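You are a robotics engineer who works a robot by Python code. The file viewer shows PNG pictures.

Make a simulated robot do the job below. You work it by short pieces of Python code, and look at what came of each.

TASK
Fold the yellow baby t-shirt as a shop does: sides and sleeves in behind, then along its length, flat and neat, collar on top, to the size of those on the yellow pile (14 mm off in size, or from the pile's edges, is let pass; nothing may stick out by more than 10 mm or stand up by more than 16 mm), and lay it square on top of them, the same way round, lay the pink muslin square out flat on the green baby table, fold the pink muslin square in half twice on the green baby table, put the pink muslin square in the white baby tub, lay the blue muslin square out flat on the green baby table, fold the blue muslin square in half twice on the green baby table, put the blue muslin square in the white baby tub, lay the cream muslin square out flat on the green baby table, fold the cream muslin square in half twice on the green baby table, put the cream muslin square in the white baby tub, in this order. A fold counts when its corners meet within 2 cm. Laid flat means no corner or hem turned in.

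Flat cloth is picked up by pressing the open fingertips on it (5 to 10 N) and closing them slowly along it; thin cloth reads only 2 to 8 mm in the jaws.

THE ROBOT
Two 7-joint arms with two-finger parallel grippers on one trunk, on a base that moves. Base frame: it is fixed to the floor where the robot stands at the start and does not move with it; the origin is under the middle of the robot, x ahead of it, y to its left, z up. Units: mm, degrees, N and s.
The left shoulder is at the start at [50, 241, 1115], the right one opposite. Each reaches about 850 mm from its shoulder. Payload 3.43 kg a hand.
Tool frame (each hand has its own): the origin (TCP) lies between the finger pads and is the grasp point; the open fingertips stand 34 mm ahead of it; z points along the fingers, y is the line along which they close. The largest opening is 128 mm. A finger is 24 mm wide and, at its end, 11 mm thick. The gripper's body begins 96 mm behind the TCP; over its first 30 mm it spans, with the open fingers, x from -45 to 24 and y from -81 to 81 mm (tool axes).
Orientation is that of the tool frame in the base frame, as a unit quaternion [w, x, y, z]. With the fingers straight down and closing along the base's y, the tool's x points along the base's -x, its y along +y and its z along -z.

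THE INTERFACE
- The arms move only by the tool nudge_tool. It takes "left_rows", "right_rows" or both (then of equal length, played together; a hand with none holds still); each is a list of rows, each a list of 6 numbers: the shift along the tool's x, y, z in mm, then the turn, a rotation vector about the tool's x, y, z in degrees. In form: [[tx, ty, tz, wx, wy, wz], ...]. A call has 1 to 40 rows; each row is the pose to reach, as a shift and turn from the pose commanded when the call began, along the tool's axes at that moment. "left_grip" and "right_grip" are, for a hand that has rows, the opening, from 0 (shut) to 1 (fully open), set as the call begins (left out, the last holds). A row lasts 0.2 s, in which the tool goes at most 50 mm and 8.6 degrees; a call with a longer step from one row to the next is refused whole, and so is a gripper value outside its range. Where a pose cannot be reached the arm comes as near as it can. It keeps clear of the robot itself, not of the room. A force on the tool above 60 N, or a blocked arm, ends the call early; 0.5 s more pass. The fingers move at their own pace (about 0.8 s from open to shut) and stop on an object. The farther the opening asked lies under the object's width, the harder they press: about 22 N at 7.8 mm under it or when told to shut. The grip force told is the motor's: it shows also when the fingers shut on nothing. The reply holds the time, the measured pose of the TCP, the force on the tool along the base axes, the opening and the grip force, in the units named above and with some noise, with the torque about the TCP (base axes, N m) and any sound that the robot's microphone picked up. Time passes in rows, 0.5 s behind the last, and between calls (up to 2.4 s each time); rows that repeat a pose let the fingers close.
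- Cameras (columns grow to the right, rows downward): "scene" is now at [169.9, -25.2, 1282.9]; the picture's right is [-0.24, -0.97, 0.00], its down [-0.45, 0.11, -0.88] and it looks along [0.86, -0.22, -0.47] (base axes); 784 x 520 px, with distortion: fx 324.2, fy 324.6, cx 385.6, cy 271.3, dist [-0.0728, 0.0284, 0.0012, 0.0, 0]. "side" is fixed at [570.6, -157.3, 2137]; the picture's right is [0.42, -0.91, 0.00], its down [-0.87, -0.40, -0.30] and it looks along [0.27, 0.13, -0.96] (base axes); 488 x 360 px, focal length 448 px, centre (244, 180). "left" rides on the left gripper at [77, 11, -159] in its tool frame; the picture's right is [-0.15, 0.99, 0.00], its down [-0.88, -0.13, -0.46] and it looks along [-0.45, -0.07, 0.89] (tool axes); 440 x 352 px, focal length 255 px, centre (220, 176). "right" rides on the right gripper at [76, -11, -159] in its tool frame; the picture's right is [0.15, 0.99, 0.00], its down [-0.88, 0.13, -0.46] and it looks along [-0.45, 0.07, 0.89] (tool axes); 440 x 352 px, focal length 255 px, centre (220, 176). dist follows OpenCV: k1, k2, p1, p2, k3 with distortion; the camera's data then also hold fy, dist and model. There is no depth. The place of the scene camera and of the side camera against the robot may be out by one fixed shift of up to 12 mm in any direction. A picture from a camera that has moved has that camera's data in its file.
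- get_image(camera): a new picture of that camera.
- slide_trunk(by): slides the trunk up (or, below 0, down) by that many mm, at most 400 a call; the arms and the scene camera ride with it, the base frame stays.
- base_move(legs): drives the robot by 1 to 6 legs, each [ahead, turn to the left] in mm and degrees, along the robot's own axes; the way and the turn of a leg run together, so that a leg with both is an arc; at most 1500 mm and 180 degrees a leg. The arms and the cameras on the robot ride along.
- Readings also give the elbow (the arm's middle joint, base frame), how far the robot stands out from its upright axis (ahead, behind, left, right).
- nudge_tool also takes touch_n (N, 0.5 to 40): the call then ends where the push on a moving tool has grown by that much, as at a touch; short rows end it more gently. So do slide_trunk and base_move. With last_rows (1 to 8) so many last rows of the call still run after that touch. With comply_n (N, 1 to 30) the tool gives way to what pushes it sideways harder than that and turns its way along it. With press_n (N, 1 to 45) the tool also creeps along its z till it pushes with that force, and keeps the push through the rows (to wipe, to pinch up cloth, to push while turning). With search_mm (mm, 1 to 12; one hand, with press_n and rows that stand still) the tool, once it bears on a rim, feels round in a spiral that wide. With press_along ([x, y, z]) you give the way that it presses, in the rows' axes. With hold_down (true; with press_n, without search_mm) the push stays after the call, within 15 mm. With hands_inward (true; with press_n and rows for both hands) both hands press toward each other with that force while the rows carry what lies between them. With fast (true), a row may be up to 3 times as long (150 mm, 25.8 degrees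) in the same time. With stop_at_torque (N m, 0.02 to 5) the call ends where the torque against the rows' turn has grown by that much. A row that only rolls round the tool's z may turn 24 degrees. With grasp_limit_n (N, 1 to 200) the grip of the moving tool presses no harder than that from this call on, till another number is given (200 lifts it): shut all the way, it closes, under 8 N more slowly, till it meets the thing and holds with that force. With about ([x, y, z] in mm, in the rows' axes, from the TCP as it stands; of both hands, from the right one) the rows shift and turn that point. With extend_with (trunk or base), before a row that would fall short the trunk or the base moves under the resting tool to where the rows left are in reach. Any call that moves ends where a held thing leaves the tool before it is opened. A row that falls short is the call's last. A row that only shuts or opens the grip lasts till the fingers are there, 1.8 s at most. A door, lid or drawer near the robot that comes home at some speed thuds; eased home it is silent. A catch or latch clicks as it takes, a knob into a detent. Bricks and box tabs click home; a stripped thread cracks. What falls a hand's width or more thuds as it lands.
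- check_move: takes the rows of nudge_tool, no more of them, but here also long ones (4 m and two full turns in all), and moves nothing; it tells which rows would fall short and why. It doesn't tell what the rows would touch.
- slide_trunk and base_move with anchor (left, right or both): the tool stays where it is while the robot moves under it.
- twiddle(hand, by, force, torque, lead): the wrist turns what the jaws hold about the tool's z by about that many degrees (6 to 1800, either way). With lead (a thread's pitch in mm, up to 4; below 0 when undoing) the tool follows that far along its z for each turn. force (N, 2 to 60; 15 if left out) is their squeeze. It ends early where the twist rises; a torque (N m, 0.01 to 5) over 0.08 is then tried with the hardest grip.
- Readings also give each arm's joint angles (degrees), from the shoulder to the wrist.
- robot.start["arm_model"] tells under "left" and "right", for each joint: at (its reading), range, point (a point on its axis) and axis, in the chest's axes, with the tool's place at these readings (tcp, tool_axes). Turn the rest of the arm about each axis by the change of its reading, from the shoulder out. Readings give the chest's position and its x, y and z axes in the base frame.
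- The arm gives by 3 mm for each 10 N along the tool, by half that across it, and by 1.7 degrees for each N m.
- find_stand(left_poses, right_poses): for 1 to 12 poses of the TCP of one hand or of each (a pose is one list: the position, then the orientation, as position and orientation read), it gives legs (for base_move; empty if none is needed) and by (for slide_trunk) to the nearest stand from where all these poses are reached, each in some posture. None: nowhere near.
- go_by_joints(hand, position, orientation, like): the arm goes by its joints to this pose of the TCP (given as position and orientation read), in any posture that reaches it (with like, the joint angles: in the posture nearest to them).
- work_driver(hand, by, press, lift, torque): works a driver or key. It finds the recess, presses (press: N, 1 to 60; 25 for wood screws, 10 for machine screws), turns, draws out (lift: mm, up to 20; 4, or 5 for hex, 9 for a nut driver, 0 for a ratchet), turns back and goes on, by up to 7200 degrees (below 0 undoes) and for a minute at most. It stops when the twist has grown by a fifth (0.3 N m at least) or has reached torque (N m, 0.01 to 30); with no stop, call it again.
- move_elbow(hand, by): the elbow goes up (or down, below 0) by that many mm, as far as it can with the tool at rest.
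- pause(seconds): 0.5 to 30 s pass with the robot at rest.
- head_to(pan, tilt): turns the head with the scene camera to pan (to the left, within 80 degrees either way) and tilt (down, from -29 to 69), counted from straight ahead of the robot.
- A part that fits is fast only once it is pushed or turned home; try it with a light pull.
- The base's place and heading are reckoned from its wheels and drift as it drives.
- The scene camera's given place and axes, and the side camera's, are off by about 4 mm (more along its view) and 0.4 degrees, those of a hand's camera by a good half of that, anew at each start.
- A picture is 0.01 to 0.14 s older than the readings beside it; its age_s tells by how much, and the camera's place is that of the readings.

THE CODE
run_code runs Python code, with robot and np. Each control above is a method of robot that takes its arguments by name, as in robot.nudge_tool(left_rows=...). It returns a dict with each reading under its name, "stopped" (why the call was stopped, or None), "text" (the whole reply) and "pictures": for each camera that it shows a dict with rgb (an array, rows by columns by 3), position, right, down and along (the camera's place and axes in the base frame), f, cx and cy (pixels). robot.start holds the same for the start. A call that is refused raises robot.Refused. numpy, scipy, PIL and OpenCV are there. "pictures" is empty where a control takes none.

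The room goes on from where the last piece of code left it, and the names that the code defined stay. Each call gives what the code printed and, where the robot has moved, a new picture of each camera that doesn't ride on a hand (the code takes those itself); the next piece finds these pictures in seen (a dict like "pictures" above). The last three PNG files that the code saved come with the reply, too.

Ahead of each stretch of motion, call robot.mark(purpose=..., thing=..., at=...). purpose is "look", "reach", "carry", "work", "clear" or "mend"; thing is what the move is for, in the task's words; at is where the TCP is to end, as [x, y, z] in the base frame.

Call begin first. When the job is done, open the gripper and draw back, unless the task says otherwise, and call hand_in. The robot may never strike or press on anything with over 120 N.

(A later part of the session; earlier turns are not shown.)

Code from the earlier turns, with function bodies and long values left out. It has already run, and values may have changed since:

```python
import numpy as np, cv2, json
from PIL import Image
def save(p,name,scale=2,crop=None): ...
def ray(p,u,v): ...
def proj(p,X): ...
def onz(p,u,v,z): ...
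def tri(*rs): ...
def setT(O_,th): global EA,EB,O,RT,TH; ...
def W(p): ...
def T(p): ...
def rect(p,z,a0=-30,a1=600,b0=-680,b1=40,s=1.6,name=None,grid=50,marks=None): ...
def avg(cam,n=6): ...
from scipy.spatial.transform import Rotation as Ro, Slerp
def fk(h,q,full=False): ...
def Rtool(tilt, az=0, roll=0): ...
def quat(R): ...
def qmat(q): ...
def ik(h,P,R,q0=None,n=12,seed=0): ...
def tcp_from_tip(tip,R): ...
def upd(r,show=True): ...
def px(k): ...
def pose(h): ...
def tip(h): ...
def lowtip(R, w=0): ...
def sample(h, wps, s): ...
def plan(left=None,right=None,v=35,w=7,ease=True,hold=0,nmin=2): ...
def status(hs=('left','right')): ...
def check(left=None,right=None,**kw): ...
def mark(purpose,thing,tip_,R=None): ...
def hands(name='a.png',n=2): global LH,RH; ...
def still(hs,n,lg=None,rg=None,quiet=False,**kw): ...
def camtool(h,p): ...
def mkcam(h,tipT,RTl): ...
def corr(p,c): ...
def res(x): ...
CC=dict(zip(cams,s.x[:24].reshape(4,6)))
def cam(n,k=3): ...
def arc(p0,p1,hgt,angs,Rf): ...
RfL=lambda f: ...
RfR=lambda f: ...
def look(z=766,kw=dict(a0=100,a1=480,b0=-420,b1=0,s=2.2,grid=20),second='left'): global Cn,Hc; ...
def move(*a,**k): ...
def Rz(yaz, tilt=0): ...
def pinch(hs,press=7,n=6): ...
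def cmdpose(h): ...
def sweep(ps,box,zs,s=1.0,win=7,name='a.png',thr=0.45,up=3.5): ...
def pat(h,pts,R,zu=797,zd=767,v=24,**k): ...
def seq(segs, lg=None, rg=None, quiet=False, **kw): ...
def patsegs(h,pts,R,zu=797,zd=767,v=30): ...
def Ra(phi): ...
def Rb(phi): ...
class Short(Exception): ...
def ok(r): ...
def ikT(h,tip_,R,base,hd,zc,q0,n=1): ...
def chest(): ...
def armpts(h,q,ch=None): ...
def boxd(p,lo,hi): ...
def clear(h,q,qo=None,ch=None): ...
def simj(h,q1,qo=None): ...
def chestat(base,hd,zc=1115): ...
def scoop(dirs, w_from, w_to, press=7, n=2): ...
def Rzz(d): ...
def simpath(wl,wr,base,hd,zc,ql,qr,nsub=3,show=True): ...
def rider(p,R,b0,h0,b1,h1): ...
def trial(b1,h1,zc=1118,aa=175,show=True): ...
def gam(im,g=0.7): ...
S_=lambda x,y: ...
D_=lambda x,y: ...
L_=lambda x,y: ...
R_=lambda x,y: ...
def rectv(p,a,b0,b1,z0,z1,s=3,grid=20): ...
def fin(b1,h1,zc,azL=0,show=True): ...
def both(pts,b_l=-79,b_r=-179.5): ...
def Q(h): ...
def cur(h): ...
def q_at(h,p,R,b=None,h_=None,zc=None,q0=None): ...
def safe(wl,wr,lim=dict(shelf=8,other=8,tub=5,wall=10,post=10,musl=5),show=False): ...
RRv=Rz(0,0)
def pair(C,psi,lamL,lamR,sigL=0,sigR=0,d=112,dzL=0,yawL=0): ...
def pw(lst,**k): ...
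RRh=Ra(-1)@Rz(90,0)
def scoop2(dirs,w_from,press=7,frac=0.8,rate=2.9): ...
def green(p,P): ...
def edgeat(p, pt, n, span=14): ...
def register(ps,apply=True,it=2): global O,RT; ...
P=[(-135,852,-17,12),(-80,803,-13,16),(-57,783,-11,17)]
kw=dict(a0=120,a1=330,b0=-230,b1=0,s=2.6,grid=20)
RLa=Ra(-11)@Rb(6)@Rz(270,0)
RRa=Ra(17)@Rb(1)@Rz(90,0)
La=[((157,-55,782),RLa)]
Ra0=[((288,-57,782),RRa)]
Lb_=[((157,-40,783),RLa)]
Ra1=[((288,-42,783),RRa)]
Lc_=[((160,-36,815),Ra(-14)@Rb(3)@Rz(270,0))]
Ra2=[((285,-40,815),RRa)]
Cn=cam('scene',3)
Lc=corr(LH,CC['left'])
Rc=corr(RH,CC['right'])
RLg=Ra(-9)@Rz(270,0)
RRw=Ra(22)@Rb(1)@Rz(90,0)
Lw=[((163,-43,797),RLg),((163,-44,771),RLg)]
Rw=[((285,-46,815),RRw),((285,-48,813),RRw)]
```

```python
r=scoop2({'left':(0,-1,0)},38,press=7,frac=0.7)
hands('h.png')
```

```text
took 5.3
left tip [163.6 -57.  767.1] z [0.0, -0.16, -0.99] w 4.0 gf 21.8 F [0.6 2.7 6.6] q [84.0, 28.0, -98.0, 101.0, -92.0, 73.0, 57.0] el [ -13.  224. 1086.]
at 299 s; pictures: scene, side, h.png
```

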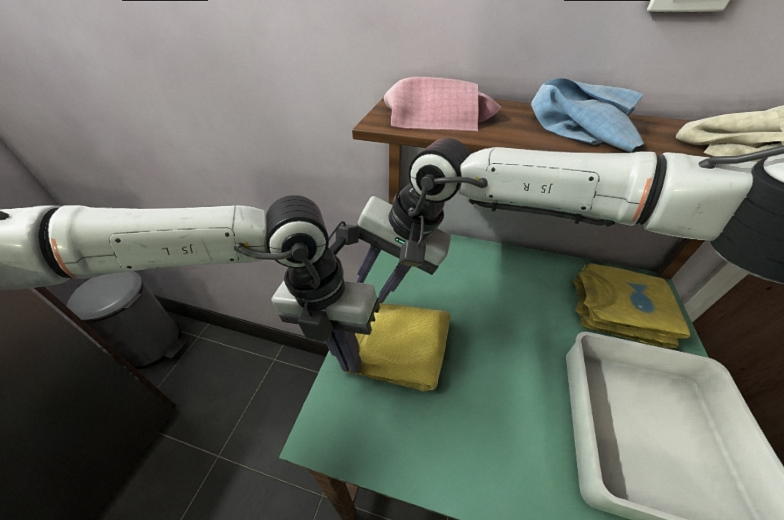

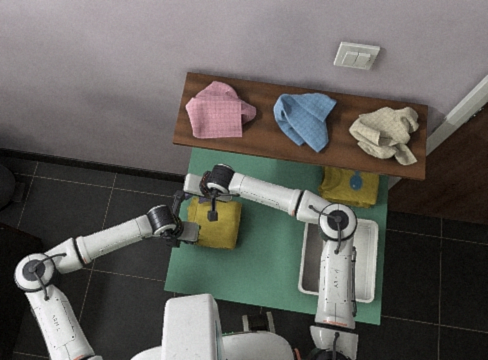

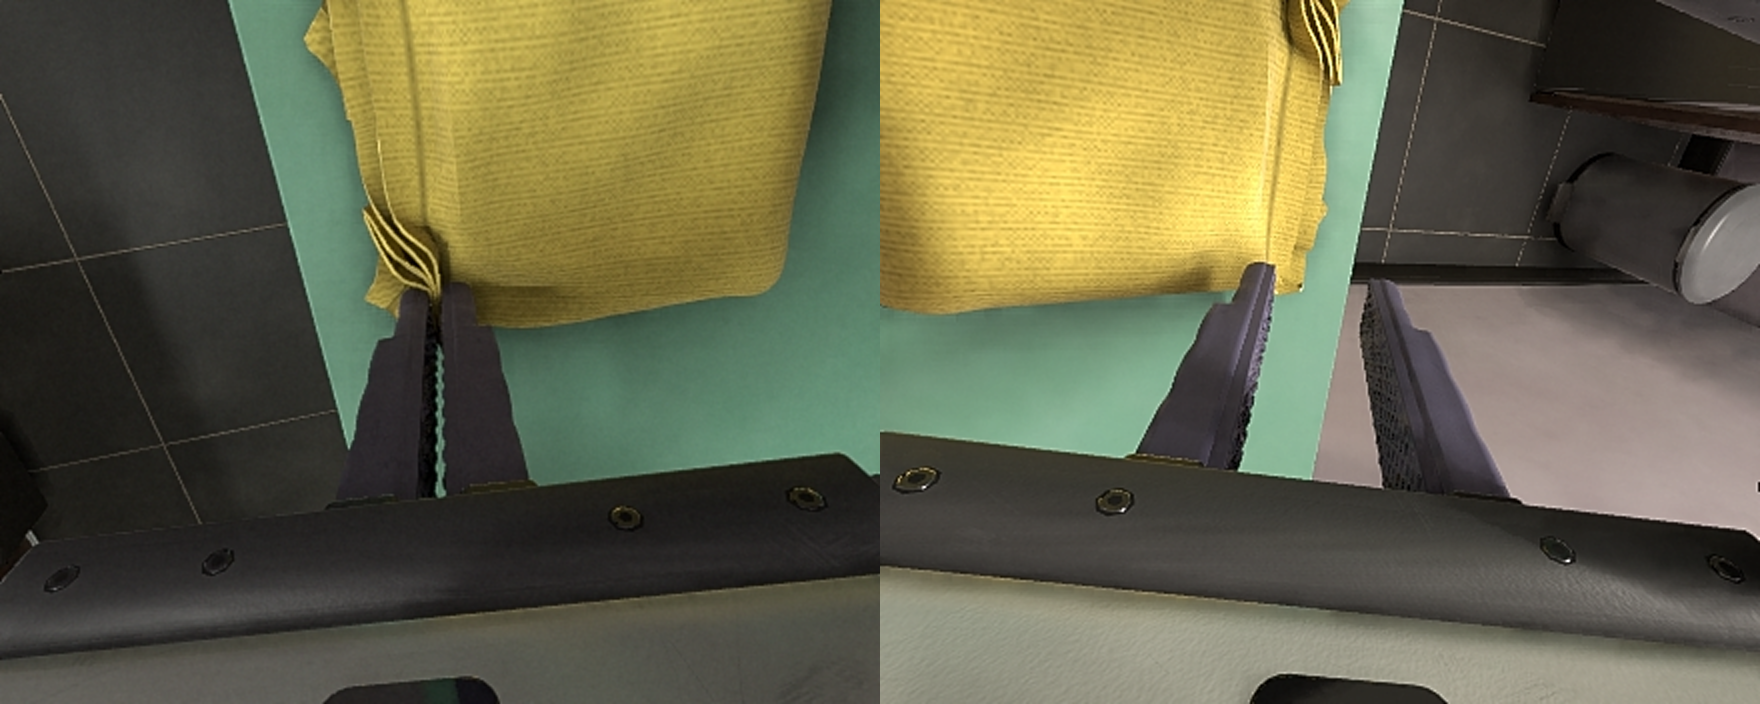

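```python
mark('mend','yellow baby t-shirt',(165,-103,800),RRv)
RLw=Ra(-52)@Rz(270,0); RRs=Rb(11)@Rz(0,0)
La=[((163.5,-57,771),RLg)]; Ra0=[((285,-50,813),RRw)]
Lb_=[((163.5,-42,774),Ra(-14)@Rz(270,0))]; Ra1=[((283,-60,815),RRw)]
Lc_=[((160,-20,800),Ra(-30)@Rz(270,0)),((150,15,812),RLw),((140,20,812),RLw)]; Ra2=[((268,-105,822),Ra(18)@Rz(70,0)),((215,-120,822),Ra(8)@Rb(6)@Rz(30,0)),((164,-103,805),RRs)]
safe(La+Lb_+Lc_,Ra0+Ra1+Ra2,show=True)
```

```text
0 0.0 e 0.0 0.0 [ 84  28 -97 101 -93  73  57] [  84   19  -90   80  -91   65 -104] [19, 45, 203, 2, 223, 202, 267, 13]
0 1.0 e 0.0 0.0 [ 84  28 -97 101 -92  74  56] [  83   19  -90   80  -92   65 -104] [20, 45, 202, 6, 223, 203, 265, 13]
1 1.0 e 0.0 0.0 [ 81  34 -94 101 -90  72  50] [  84   21  -90   83  -92   65 -103] [22, 47, 202, 7, 225, 206, 264, 23]
2 1.0 e 0.0 0.0 [ 74  45 -84  99 -77  69  32] [ 86  27 -92  90 -90  69 -81] [32, 57, 202, 28, 234, 218, 261, 104]
3 1.0 e 0.0 0.0 [ 63  53 -77  88 -53  70   4] [  94   22 -100  102  -95   74  -22] [90, 122, 226, 48, 282, 271, 312, 121]
4 1.0 e 0.0 0.0 [ 63  55 -76  90 -53  70   4] [  97    9 -106  103  -97   78   22] [128, 136, 256, 39, 313, 326, 338, 90]
{'shelf': 19.0, 'musl': 45.0, 'tub': 202.0, 'table': 2.0, 'wall': 223.0, 'post': 202.0, 'pile': 261.0, 'other': 9.0}
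at 299 s; pictures: none, as the robot has not moved
```

```python
r=ok(seq([dict(left=La,right=Ra0),dict(left=Lb_,right=Ra1,v=12),dict(left=Lc_,right=Ra2,v=30,w=8)],lg=15,rg=30))
hands('h.png'); Cn=cam('scene',3); Lc=corr(LH,CC['left']); Rc=corr(RH,CC['right'])
Image.fromarray(np.hstack([rect(p,769,**kw) for p in (Cn,Lc,Rc)])).save('a.png')
```

```text
t 303.3 rows 21
left tip [139.8  19.  812. ] z [-0.0, -0.79, -0.62] w 15.0 gf 0.1 F [ 0.9 -0.4  0.8] q [64.0, 55.0, -79.0, 90.0, -51.0, 70.0, 4.0] el [-145.  306. 1037.]
right tip [ 163.6 -102.8  804.7] z [0.19, 0.0, -0.98] w 30.0 gf 0.1 F [0.7 0.6 0.7] q [100.0, 8.0, -109.0, 104.0, -94.0, 75.0, 22.0] el [ 187. -378. 1166.]
at 303 s; pictures: scene, side, h.png, a.png
```

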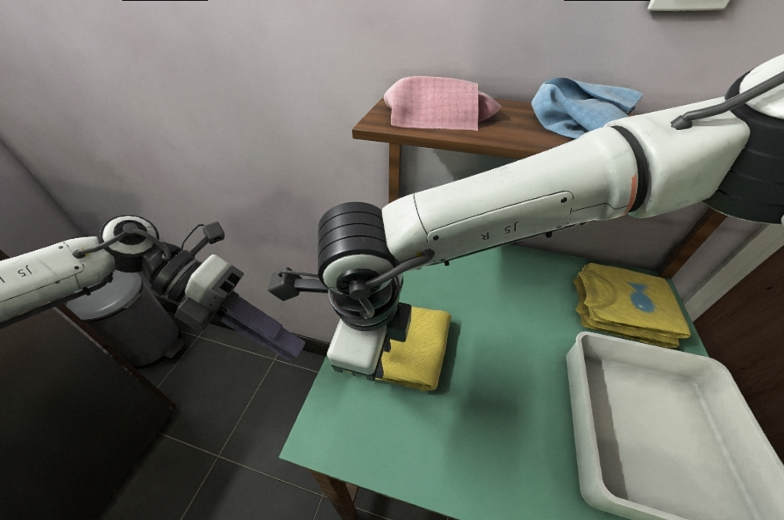

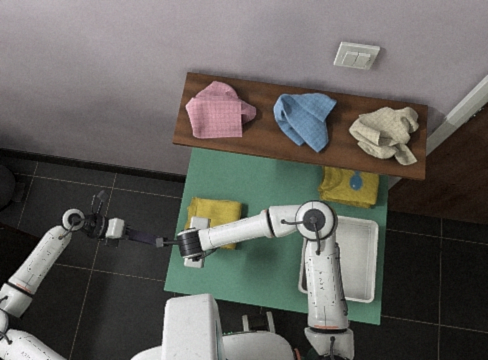

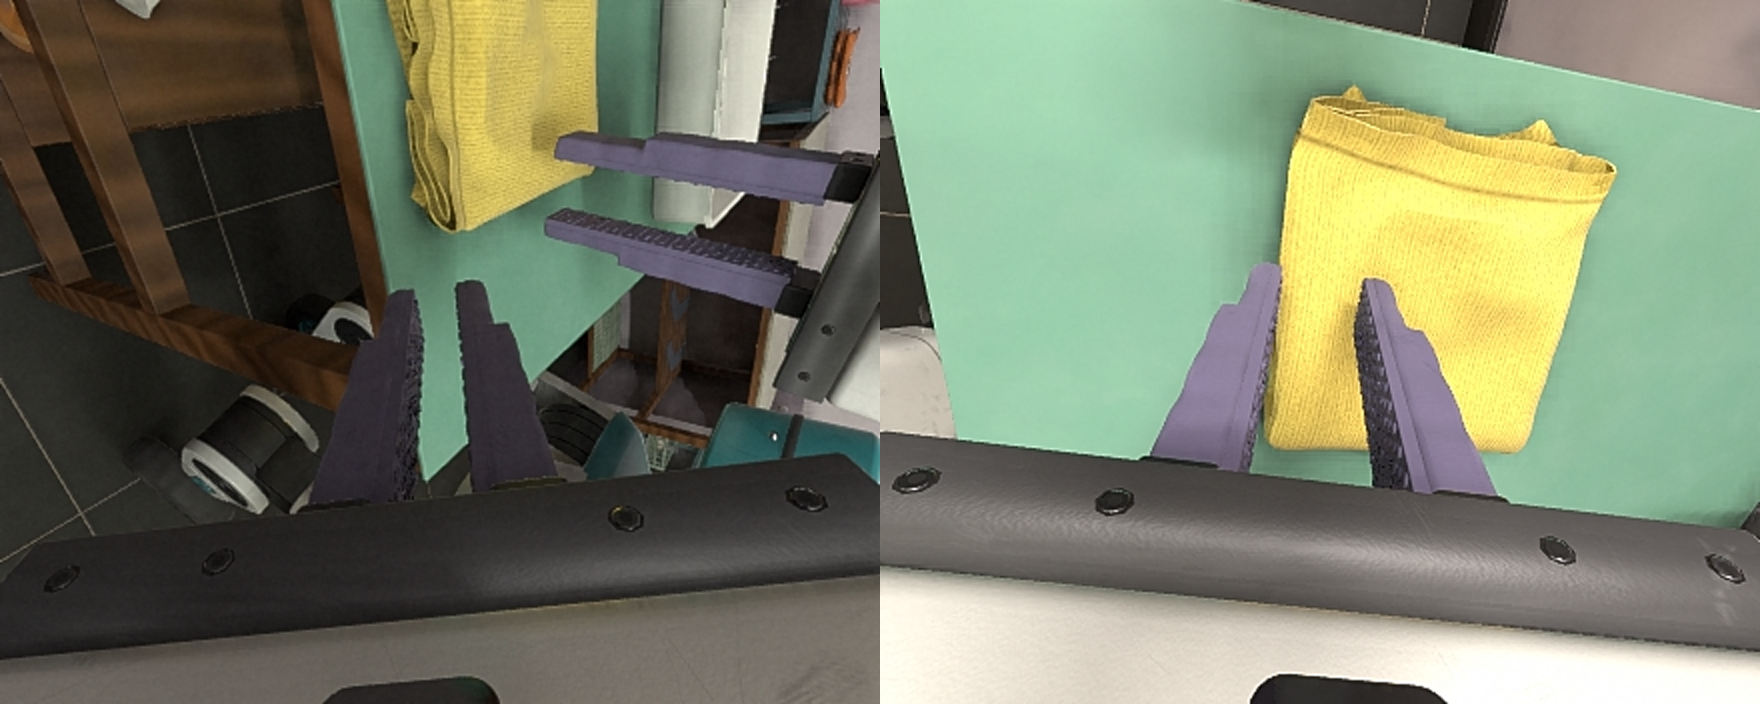

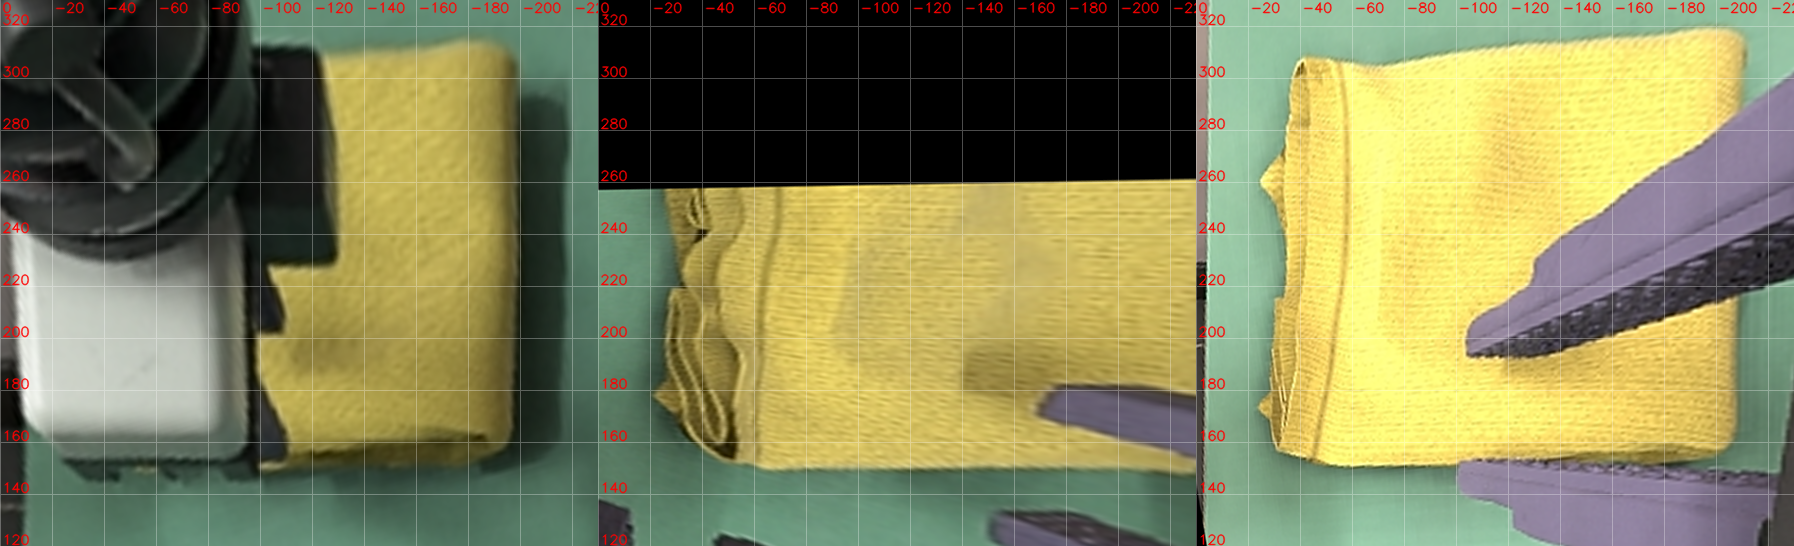

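```python
mark('reach','yellow baby t-shirt',(161.5,-100,767),RRs)
r=ok(move(right=[((161.5,-100,788),RRs),((161.5,-100,771),RRs)],v=16,quiet=True))
still(['right'],4,press_n=7,quiet=True); status(['right'])
r=scoop({'right':(0.75,0,0)},30,0,press=7,n=6)
hands('h.png')
```

```text
["right joints allow a turn about the tool's z of: [150.0, -190.0]"]
['left_mean force: [0.95, -0.07, 0.86]', 'right_mean force: [-0.48, -0.23, 1.22]']
right tip [161.8 -99.5 766.7] z [0.19, 0.0, -0.98] w 29.8 gf 0.1 F [-0.4 -0.4  1.7] q [96.0, 6.0, -112.0, 102.0, -99.0, 72.0, 24.0] el [ 188. -368. 1143.]
right tip [175.3 -99.2 767.5] z [0.2, 0.0, -0.98] w 6.6 gf 22.2 F [ 0.  -1.   7.5] q [96.0, 6.0, -112.0, 100.0, -99.0, 72.0, 22.0] el [ 188. -371. 1143.]
at 308 s; pictures: scene, side, h.png
```

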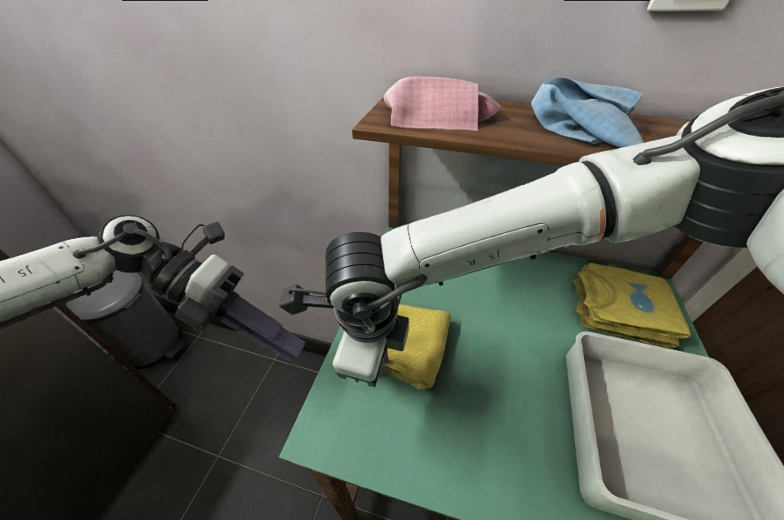

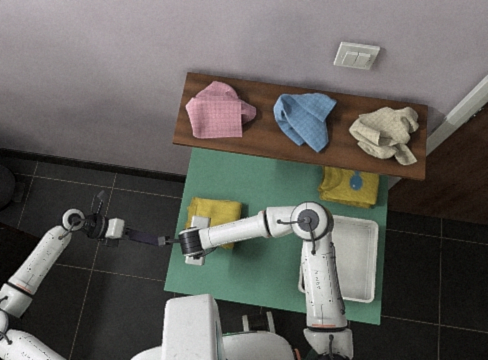

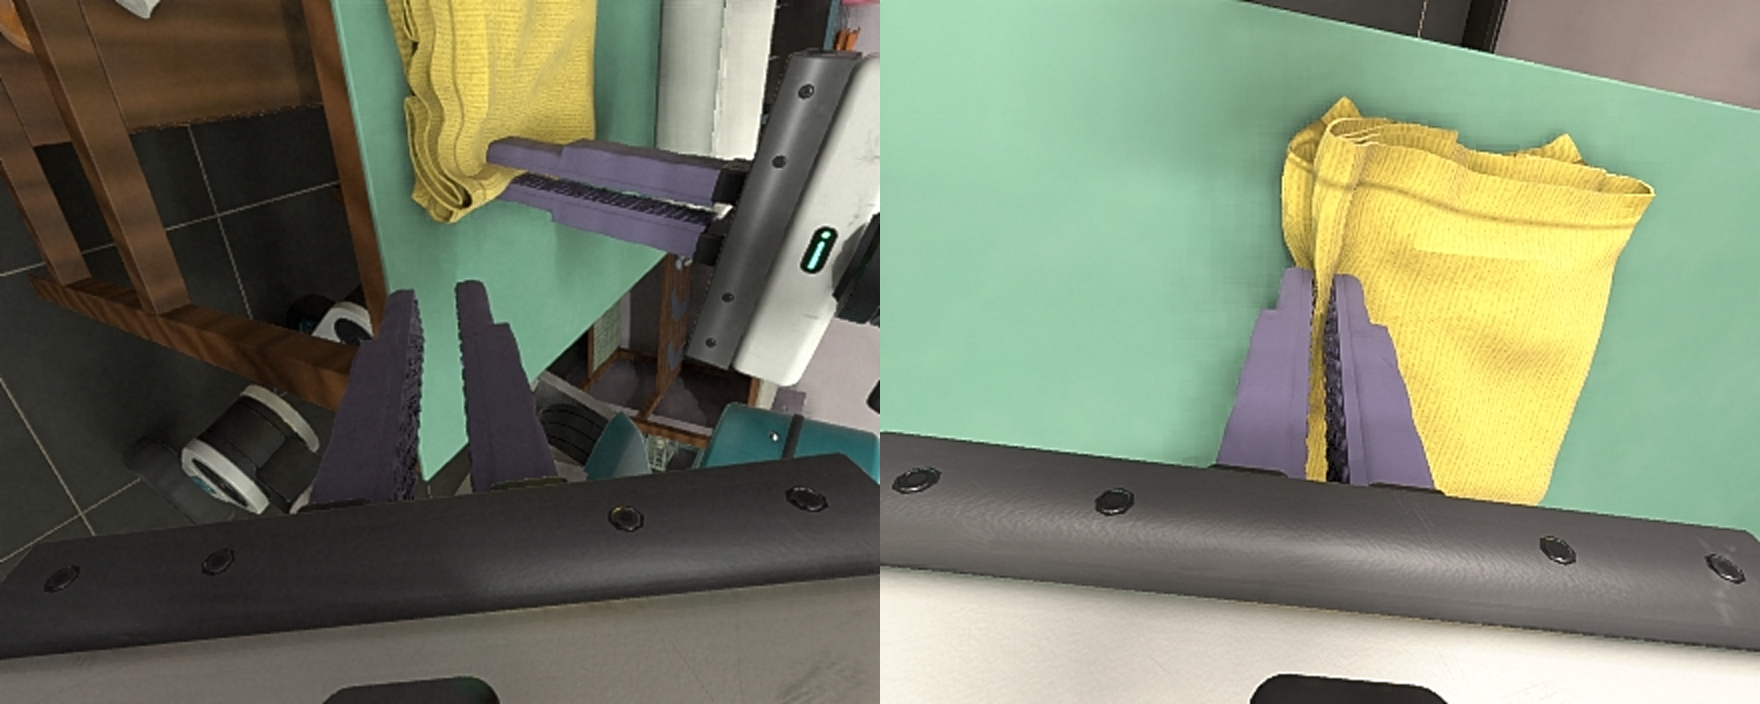

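```python
mark('carry','yellow baby t-shirt',(112,-100,797),RRs)
Rw=[((150,-100,782),Rb(20)@RRv),((112,-100,797),Rb(28)@RRv)]
Lw=[((130,22,805),RLw),((120,20,795),RLw)]
safe(Lw,Rw,show=True); check(Lw,Rw,v=14)
```

```text
0 0.0 e 0.0 0.0 [ 63  55 -77  90 -53  70   4] [  91    8 -106  100 -103   78   21] [115, 134, 230, 1, 313, 316, 307, 78]
0 1.0 e 0.0 0.0 [ 61  57 -76  91 -53  70   3] [  96    3 -110  108 -108   81   35] [130, 142, 251, 13, 322, 336, 336, 86]
1 1.0 e 0.0 0.0 [ 58  58 -75  93 -54  69   3] [ 100   -6 -112  114 -110   86   50] [156, 163, 257, 26, 333, 344, 373, 96]
{'shelf': 115.0, 'musl': 134.0, 'tub': 230.0, 'table': 1.0, 'wall': 313.0, 'post': 316.0, 'pile': 307.0, 'other': 78.0}
8 rows: every row is in reach
at 308 s; pictures: scene, side
```

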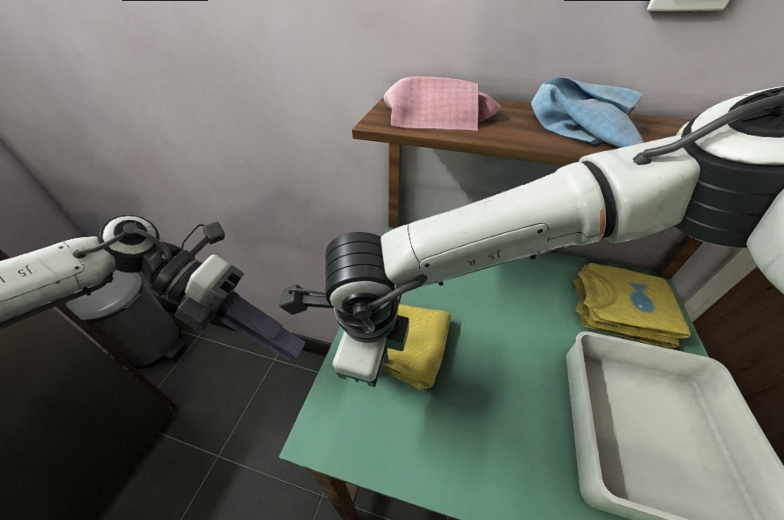

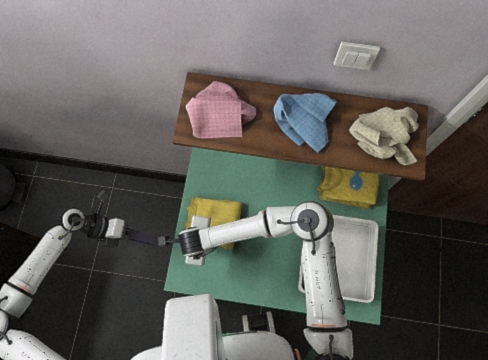

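```python
r=ok(move(Lw,Rw,lg=44,v=14))
hands('h.png'); Lc=corr(LH,CC['left']); Rc=corr(RH,CC['right'])
```

```text
["left joints allow a turn about the tool's z of: [180.0, -200.0]", "right joints allow a turn about the tool's z of: [140.0, -220.0]"]
left tip [120.2  20.2 795.1] z [0.0, -0.79, -0.61] w 44.0 gf 0.0 F [-0.2 -1.   1.2] q [62.0, 58.0, -79.0, 93.0, -52.0, 67.0, 1.0] el [-162.  310. 1033.]
right tip [ 110.9 -100.6  796.4] z [0.46, -0.0, -0.89] w 6.0 gf 22.0 F [ 1.  -0.9 -0.8] q [102.0, -7.0, -113.0, 114.0, -108.0, 84.0, 50.0] el [ 160. -305. 1170.]
at 310 s; pictures: scene, side, h.png
```

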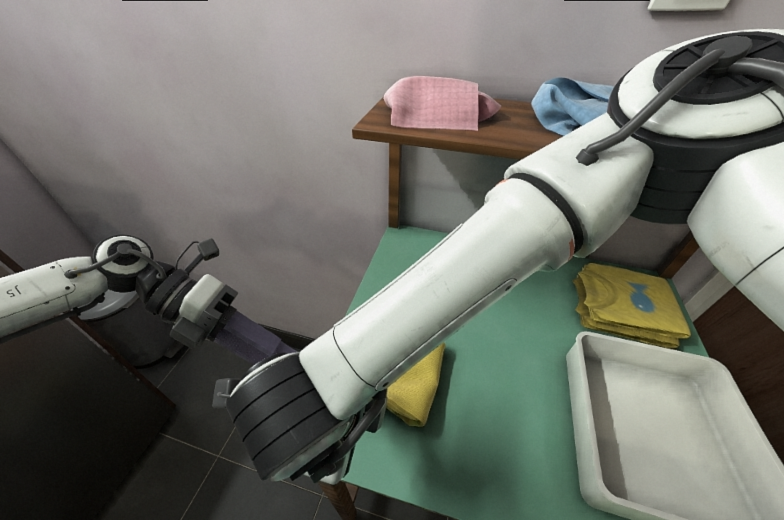

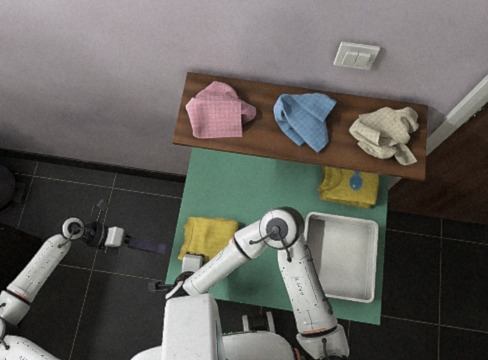

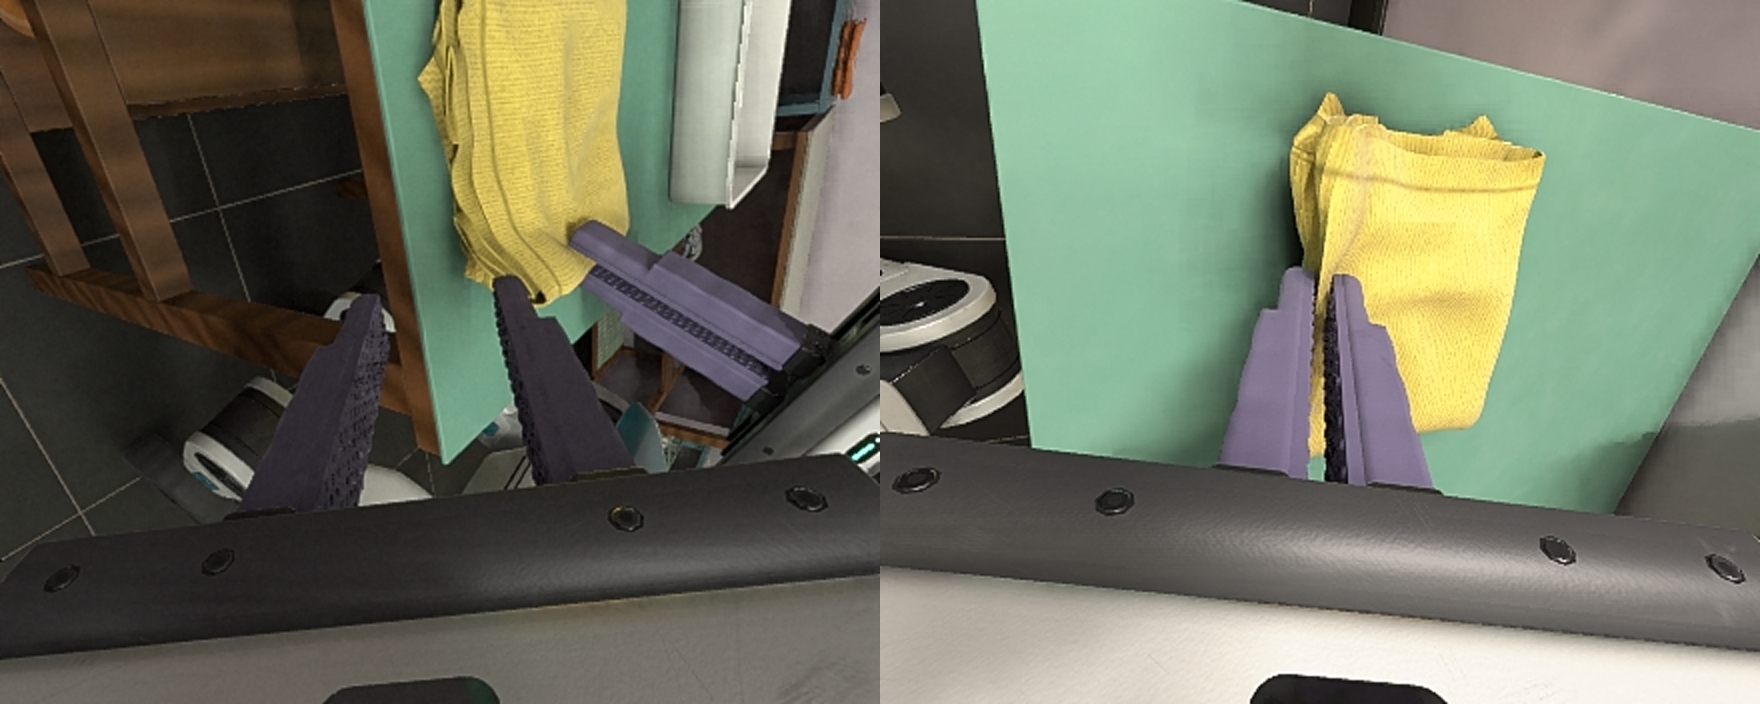

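```python
Lc=cam('left',4); Rc=cam('right',4)
a=cv2.resize(Lc['rgb'][70:170,210:320],None,fx=8,fy=8,interpolation=cv2.INTER_CUBIC)
b=cv2.resize(Rc['rgb'][35:135,190:300],None,fx=8,fy=8,interpolation=cv2.INTER_CUBIC)
im=np.hstack([a,b]); im=(255*(im/255.)**1.6).astype(np.uint8)
Image.fromarray(im).save('h.png')
X,e=tri(ray(Lc,468/2,277/2),ray(Rc,(1329-880)/2,93/2)); print(T(X),e)
X,e=tri(ray(Lc,418/2,78/2),ray(Rc,(1483-880)/2,116/2)); print(T(X),e)
X,e=tri(ray(Lc,540/2,303/2),ray(Rc,(1295-880)/2,140/2)); print(T(X),e)
```

```text
[116.2 -27.  773.8] [1.6 1.6]
[207.2 -25.8 761.6] [1.3 1.3]
[ 95.1 -44.4 800.8] [5.5 5.5]
at 310 s; pictures: h.png
```

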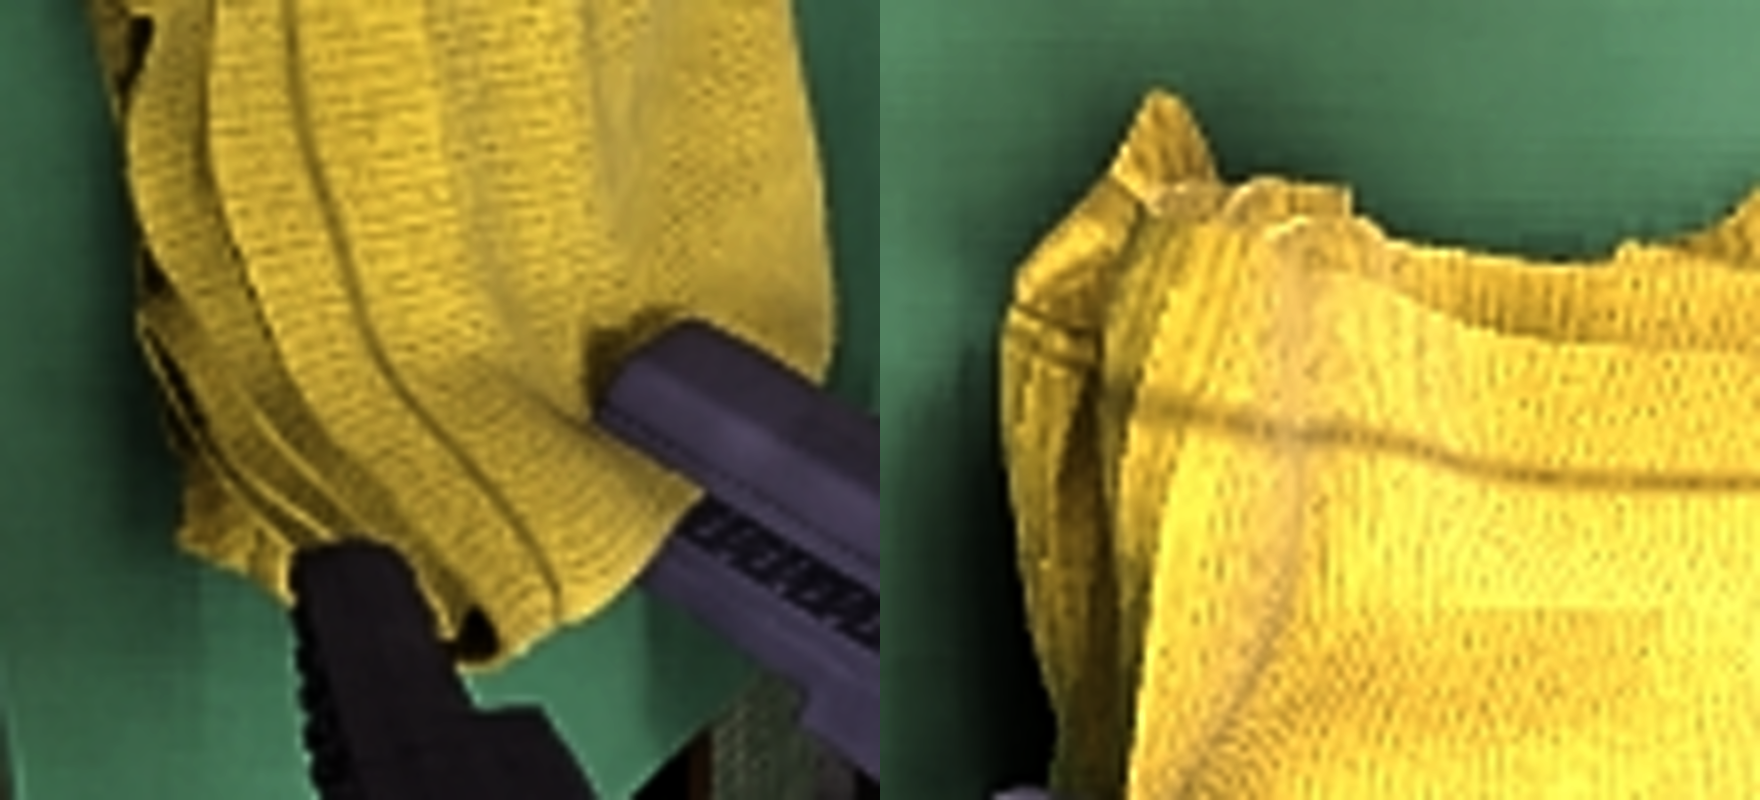

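```python
def RLflat(lean,roll): return Ro.from_euler('y',roll,degrees=True).as_matrix()@Ra(lean)@Rz(270,0)
RLi=RLflat(-85,45); print(RLi.round(2))
Rw=[((118,-100,818),Rb(28)@RRv)]; Lw=[((118,12,800),RLi)]
safe(Lw,Rw,show=True)
r=ok(move(Lw,Rw,v=14,w=8))
hands('h.png'); Lc=corr(LH,CC['left']); Rc=corr(RH,CC['right'])
```

```text
[[ 0.7  0.7 -0.1]
 [-0.  -0.1 -1. ]
 [-0.7  0.7 -0.1]]
0 0.0 e 0.0 0.0 [ 58  58 -75  93 -54  69   2] [ 100   -6 -111  114 -109   86   49] [155, 162, 256, 25, 333, 345, 373, 97]
0 1.0 e 0.0 0.0 [ 51  44 -80  60 -20  90  16] [ 104   -5 -110  115 -106   85   48] [168, 168, 263, 25, 331, 367, 382, 99]
{'shelf': 155.0, 'musl': 162.0, 'tub': 256.0, 'table': 25.0, 'wall': 313.0, 'post': 343.0, 'pile': 373.0, 'other': 97.0}
["left joints allow a turn about the tool's z of: [200.0, -170.0]", "right joints allow a turn about the tool's z of: [140.0, -220.0]"]
left tip [118.3  11.5 800.2] z [-0.06, -1.0, -0.06] w 44.0 gf 0.0 F [-0.5 -1.4  1.3] q [51.0, 44.0, -81.0, 59.0, -20.0, 90.0, 15.0] el [-123.  267.  969.]
right tip [ 116.8 -100.5  817.6] z [0.46, -0.0, -0.89] w 6.0 gf 22.1 F [ 1.1 -0.9 -1.1] q [104.0, -5.0, -110.0, 115.0, -106.0, 85.0, 48.0] el [ 162. -314. 1182.]
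at 312 s; pictures: scene, side, h.png
```

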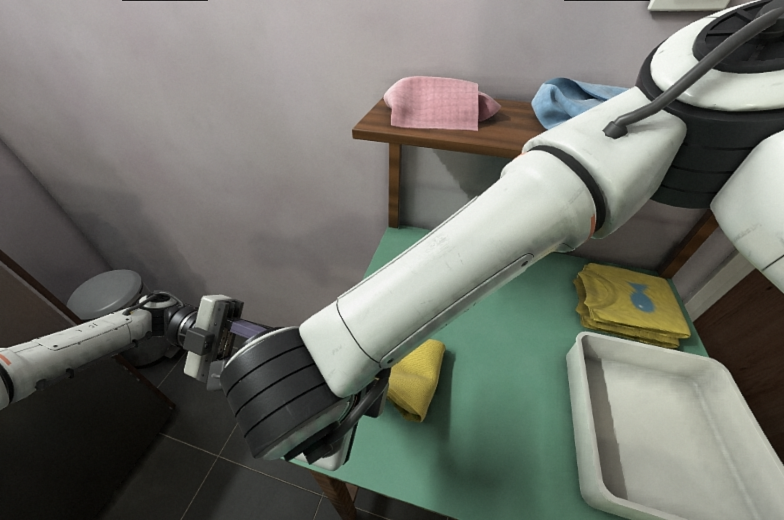

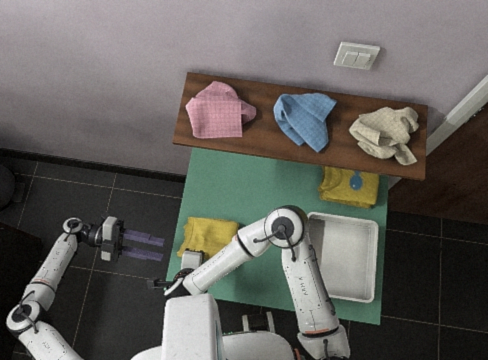

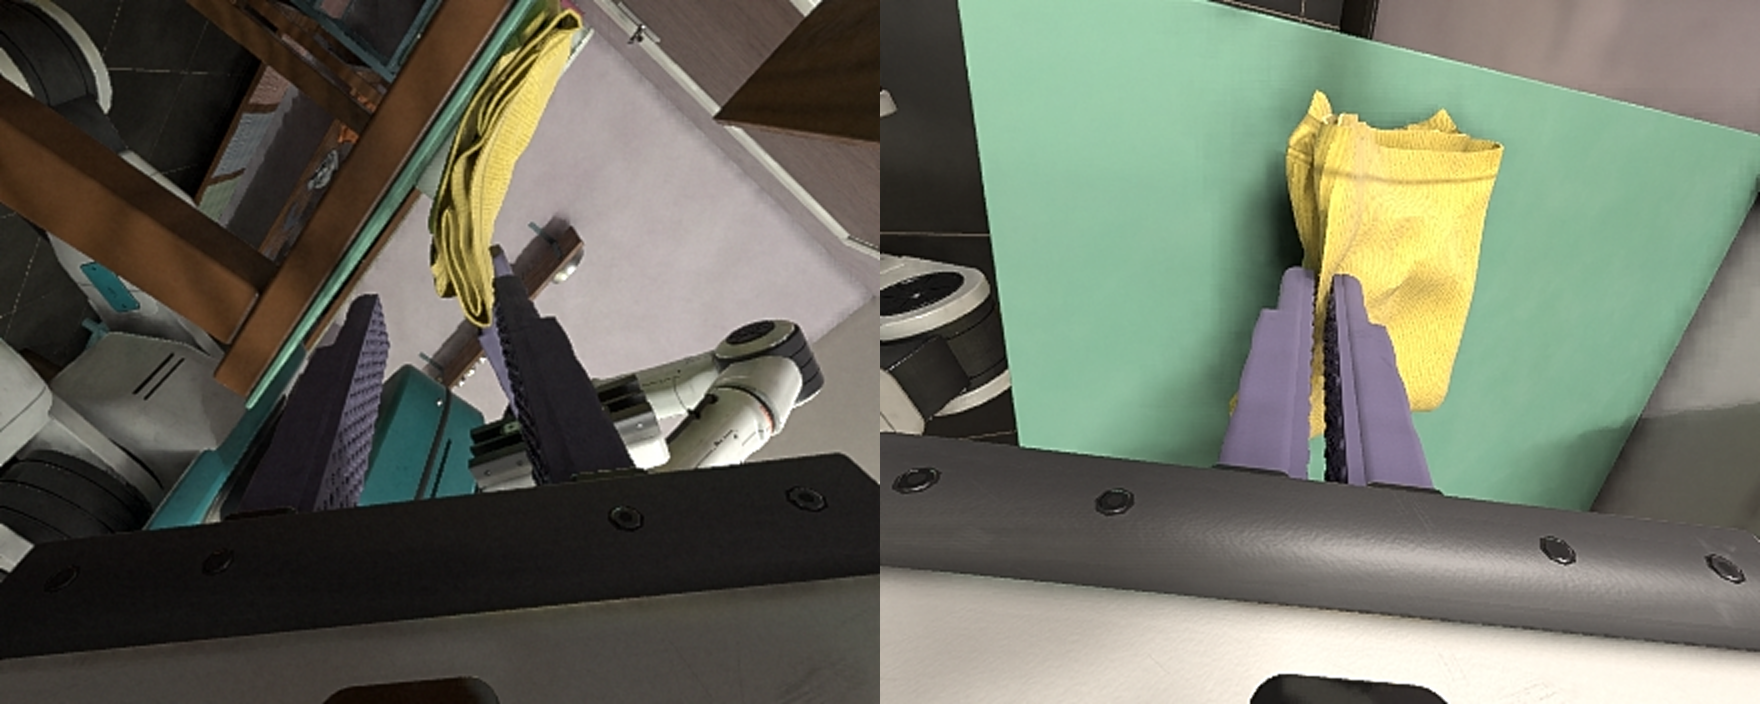

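```python
Lc=cam('left',4); Rc=cam('right',4)
def rectb(p,b,a0,a1,z0,z1,s=5,grid=10):
    H=int((z1-z0)*s);Wd=int((a1-a0)*s)
    Z,Aa=np.meshgrid(z1-(np.arange(H)+.5)/s,a0+(np.arange(Wd)+.5)/s,indexing='ij')
    uv=proj(p,W(np.c_[Aa.ravel(),np.full(Z.size,b),Z.ravel()]))-0.5
    im=cv2.remap(np.ascontiguousarray(p['rgb']),uv[:,0].reshape(H,Wd).astype(np.float32),uv[:,1].reshape(H,Wd).astype(np.float32),cv2.INTER_CUBIC)
    ov=im.copy(); zs=range(int(np.ceil(z0/grid))*grid,int(z1)+1,grid); as_=range(int(np.ceil(a0/grid))*grid,int(a1)+1,grid)
    for z in zs: cv2.line(ov,(0,int((z1-z)*s)),(Wd,int((z1-z)*s)),(255,255,255),1)
    for a in as_: cv2.line(ov,(int((a-a0)*s),0),(int((a-a0)*s),H),(255,255,255),1)
    im=cv2.addWeighted(ov,.25,im,.75,0)
    for z in zs: cv2.putText(im,str(z),(2,int((z1-z)*s)-2),0,.45,(255,0,0),1,cv2.LINE_AA)
    for a in as_: cv2.putText(im,str(a),(int((a-a0)*s)+2,12),0,.45,(255,0,0),1,cv2.LINE_AA)
    return im
Image.fromarray(rectb(Lc,-40,70,270,750,850,s=7)).save('a.png')
for uvl,uvr in (((432,268),(1318,91)),((485,326),(1288,148)),((577,15),(1502,144))):
    X,e=tri(ray(Lc,uvl[0]/2,uvl[1]/2),ray(Rc,(uvr[0]-880)/2,uvr[1]/2)); print(T(X),e)
```

```text
[119.4 -26.2 789.8] [1.1 1.1]
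[ 98.2 -44.6 830.7] [8.1 8.1]
[235.2 -36.4 775.8] [0.3 0.3]
at 312 s; pictures: a.png
```

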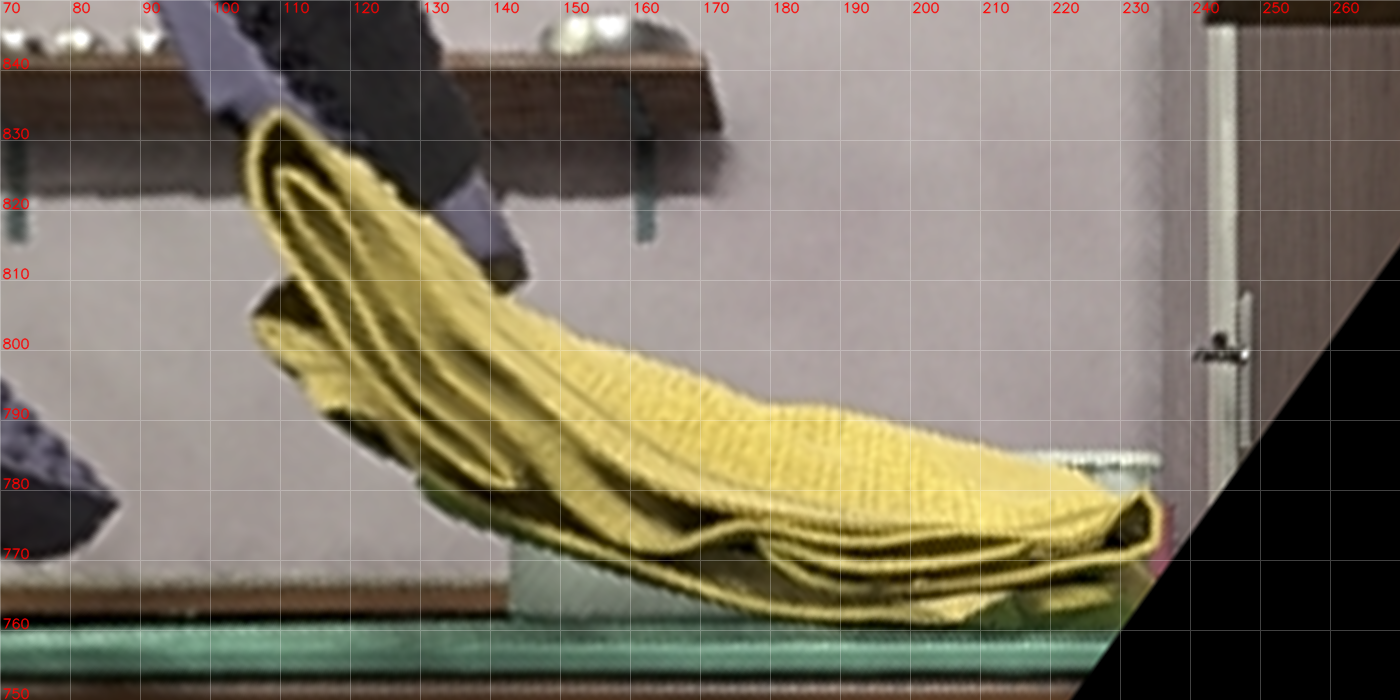

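```python
RLi=RLflat(-85,47)
mark('reach','yellow baby t-shirt',(126,-66,801),RLi)
Lw=[((127,-12,803),RLi),((126,-66,801),RLi)]
safe(Lw,None)
r=ok(move(left=Lw,v=16))
hands('h.png')
```

```text
{'shelf': 167.0, 'musl': 168.0, 'tub': 263.0, 'table': 17.0, 'wall': 323.0, 'post': 326.0, 'pile': 382.0, 'other': 21.0}
["left joints allow a turn about the tool's z of: [210.0, -180.0]"]
left tip [125.4 -66.6 801.1] z [-0.07, -1.0, -0.06] w 44.0 gf 0.1 F [ 0.3 -0.2  0.2] q [50.0, 41.0, -81.0, 70.0, -21.0, 78.0, 20.0] el [-115.  257.  959.]
at 314 s; pictures: scene, side, h.png
```

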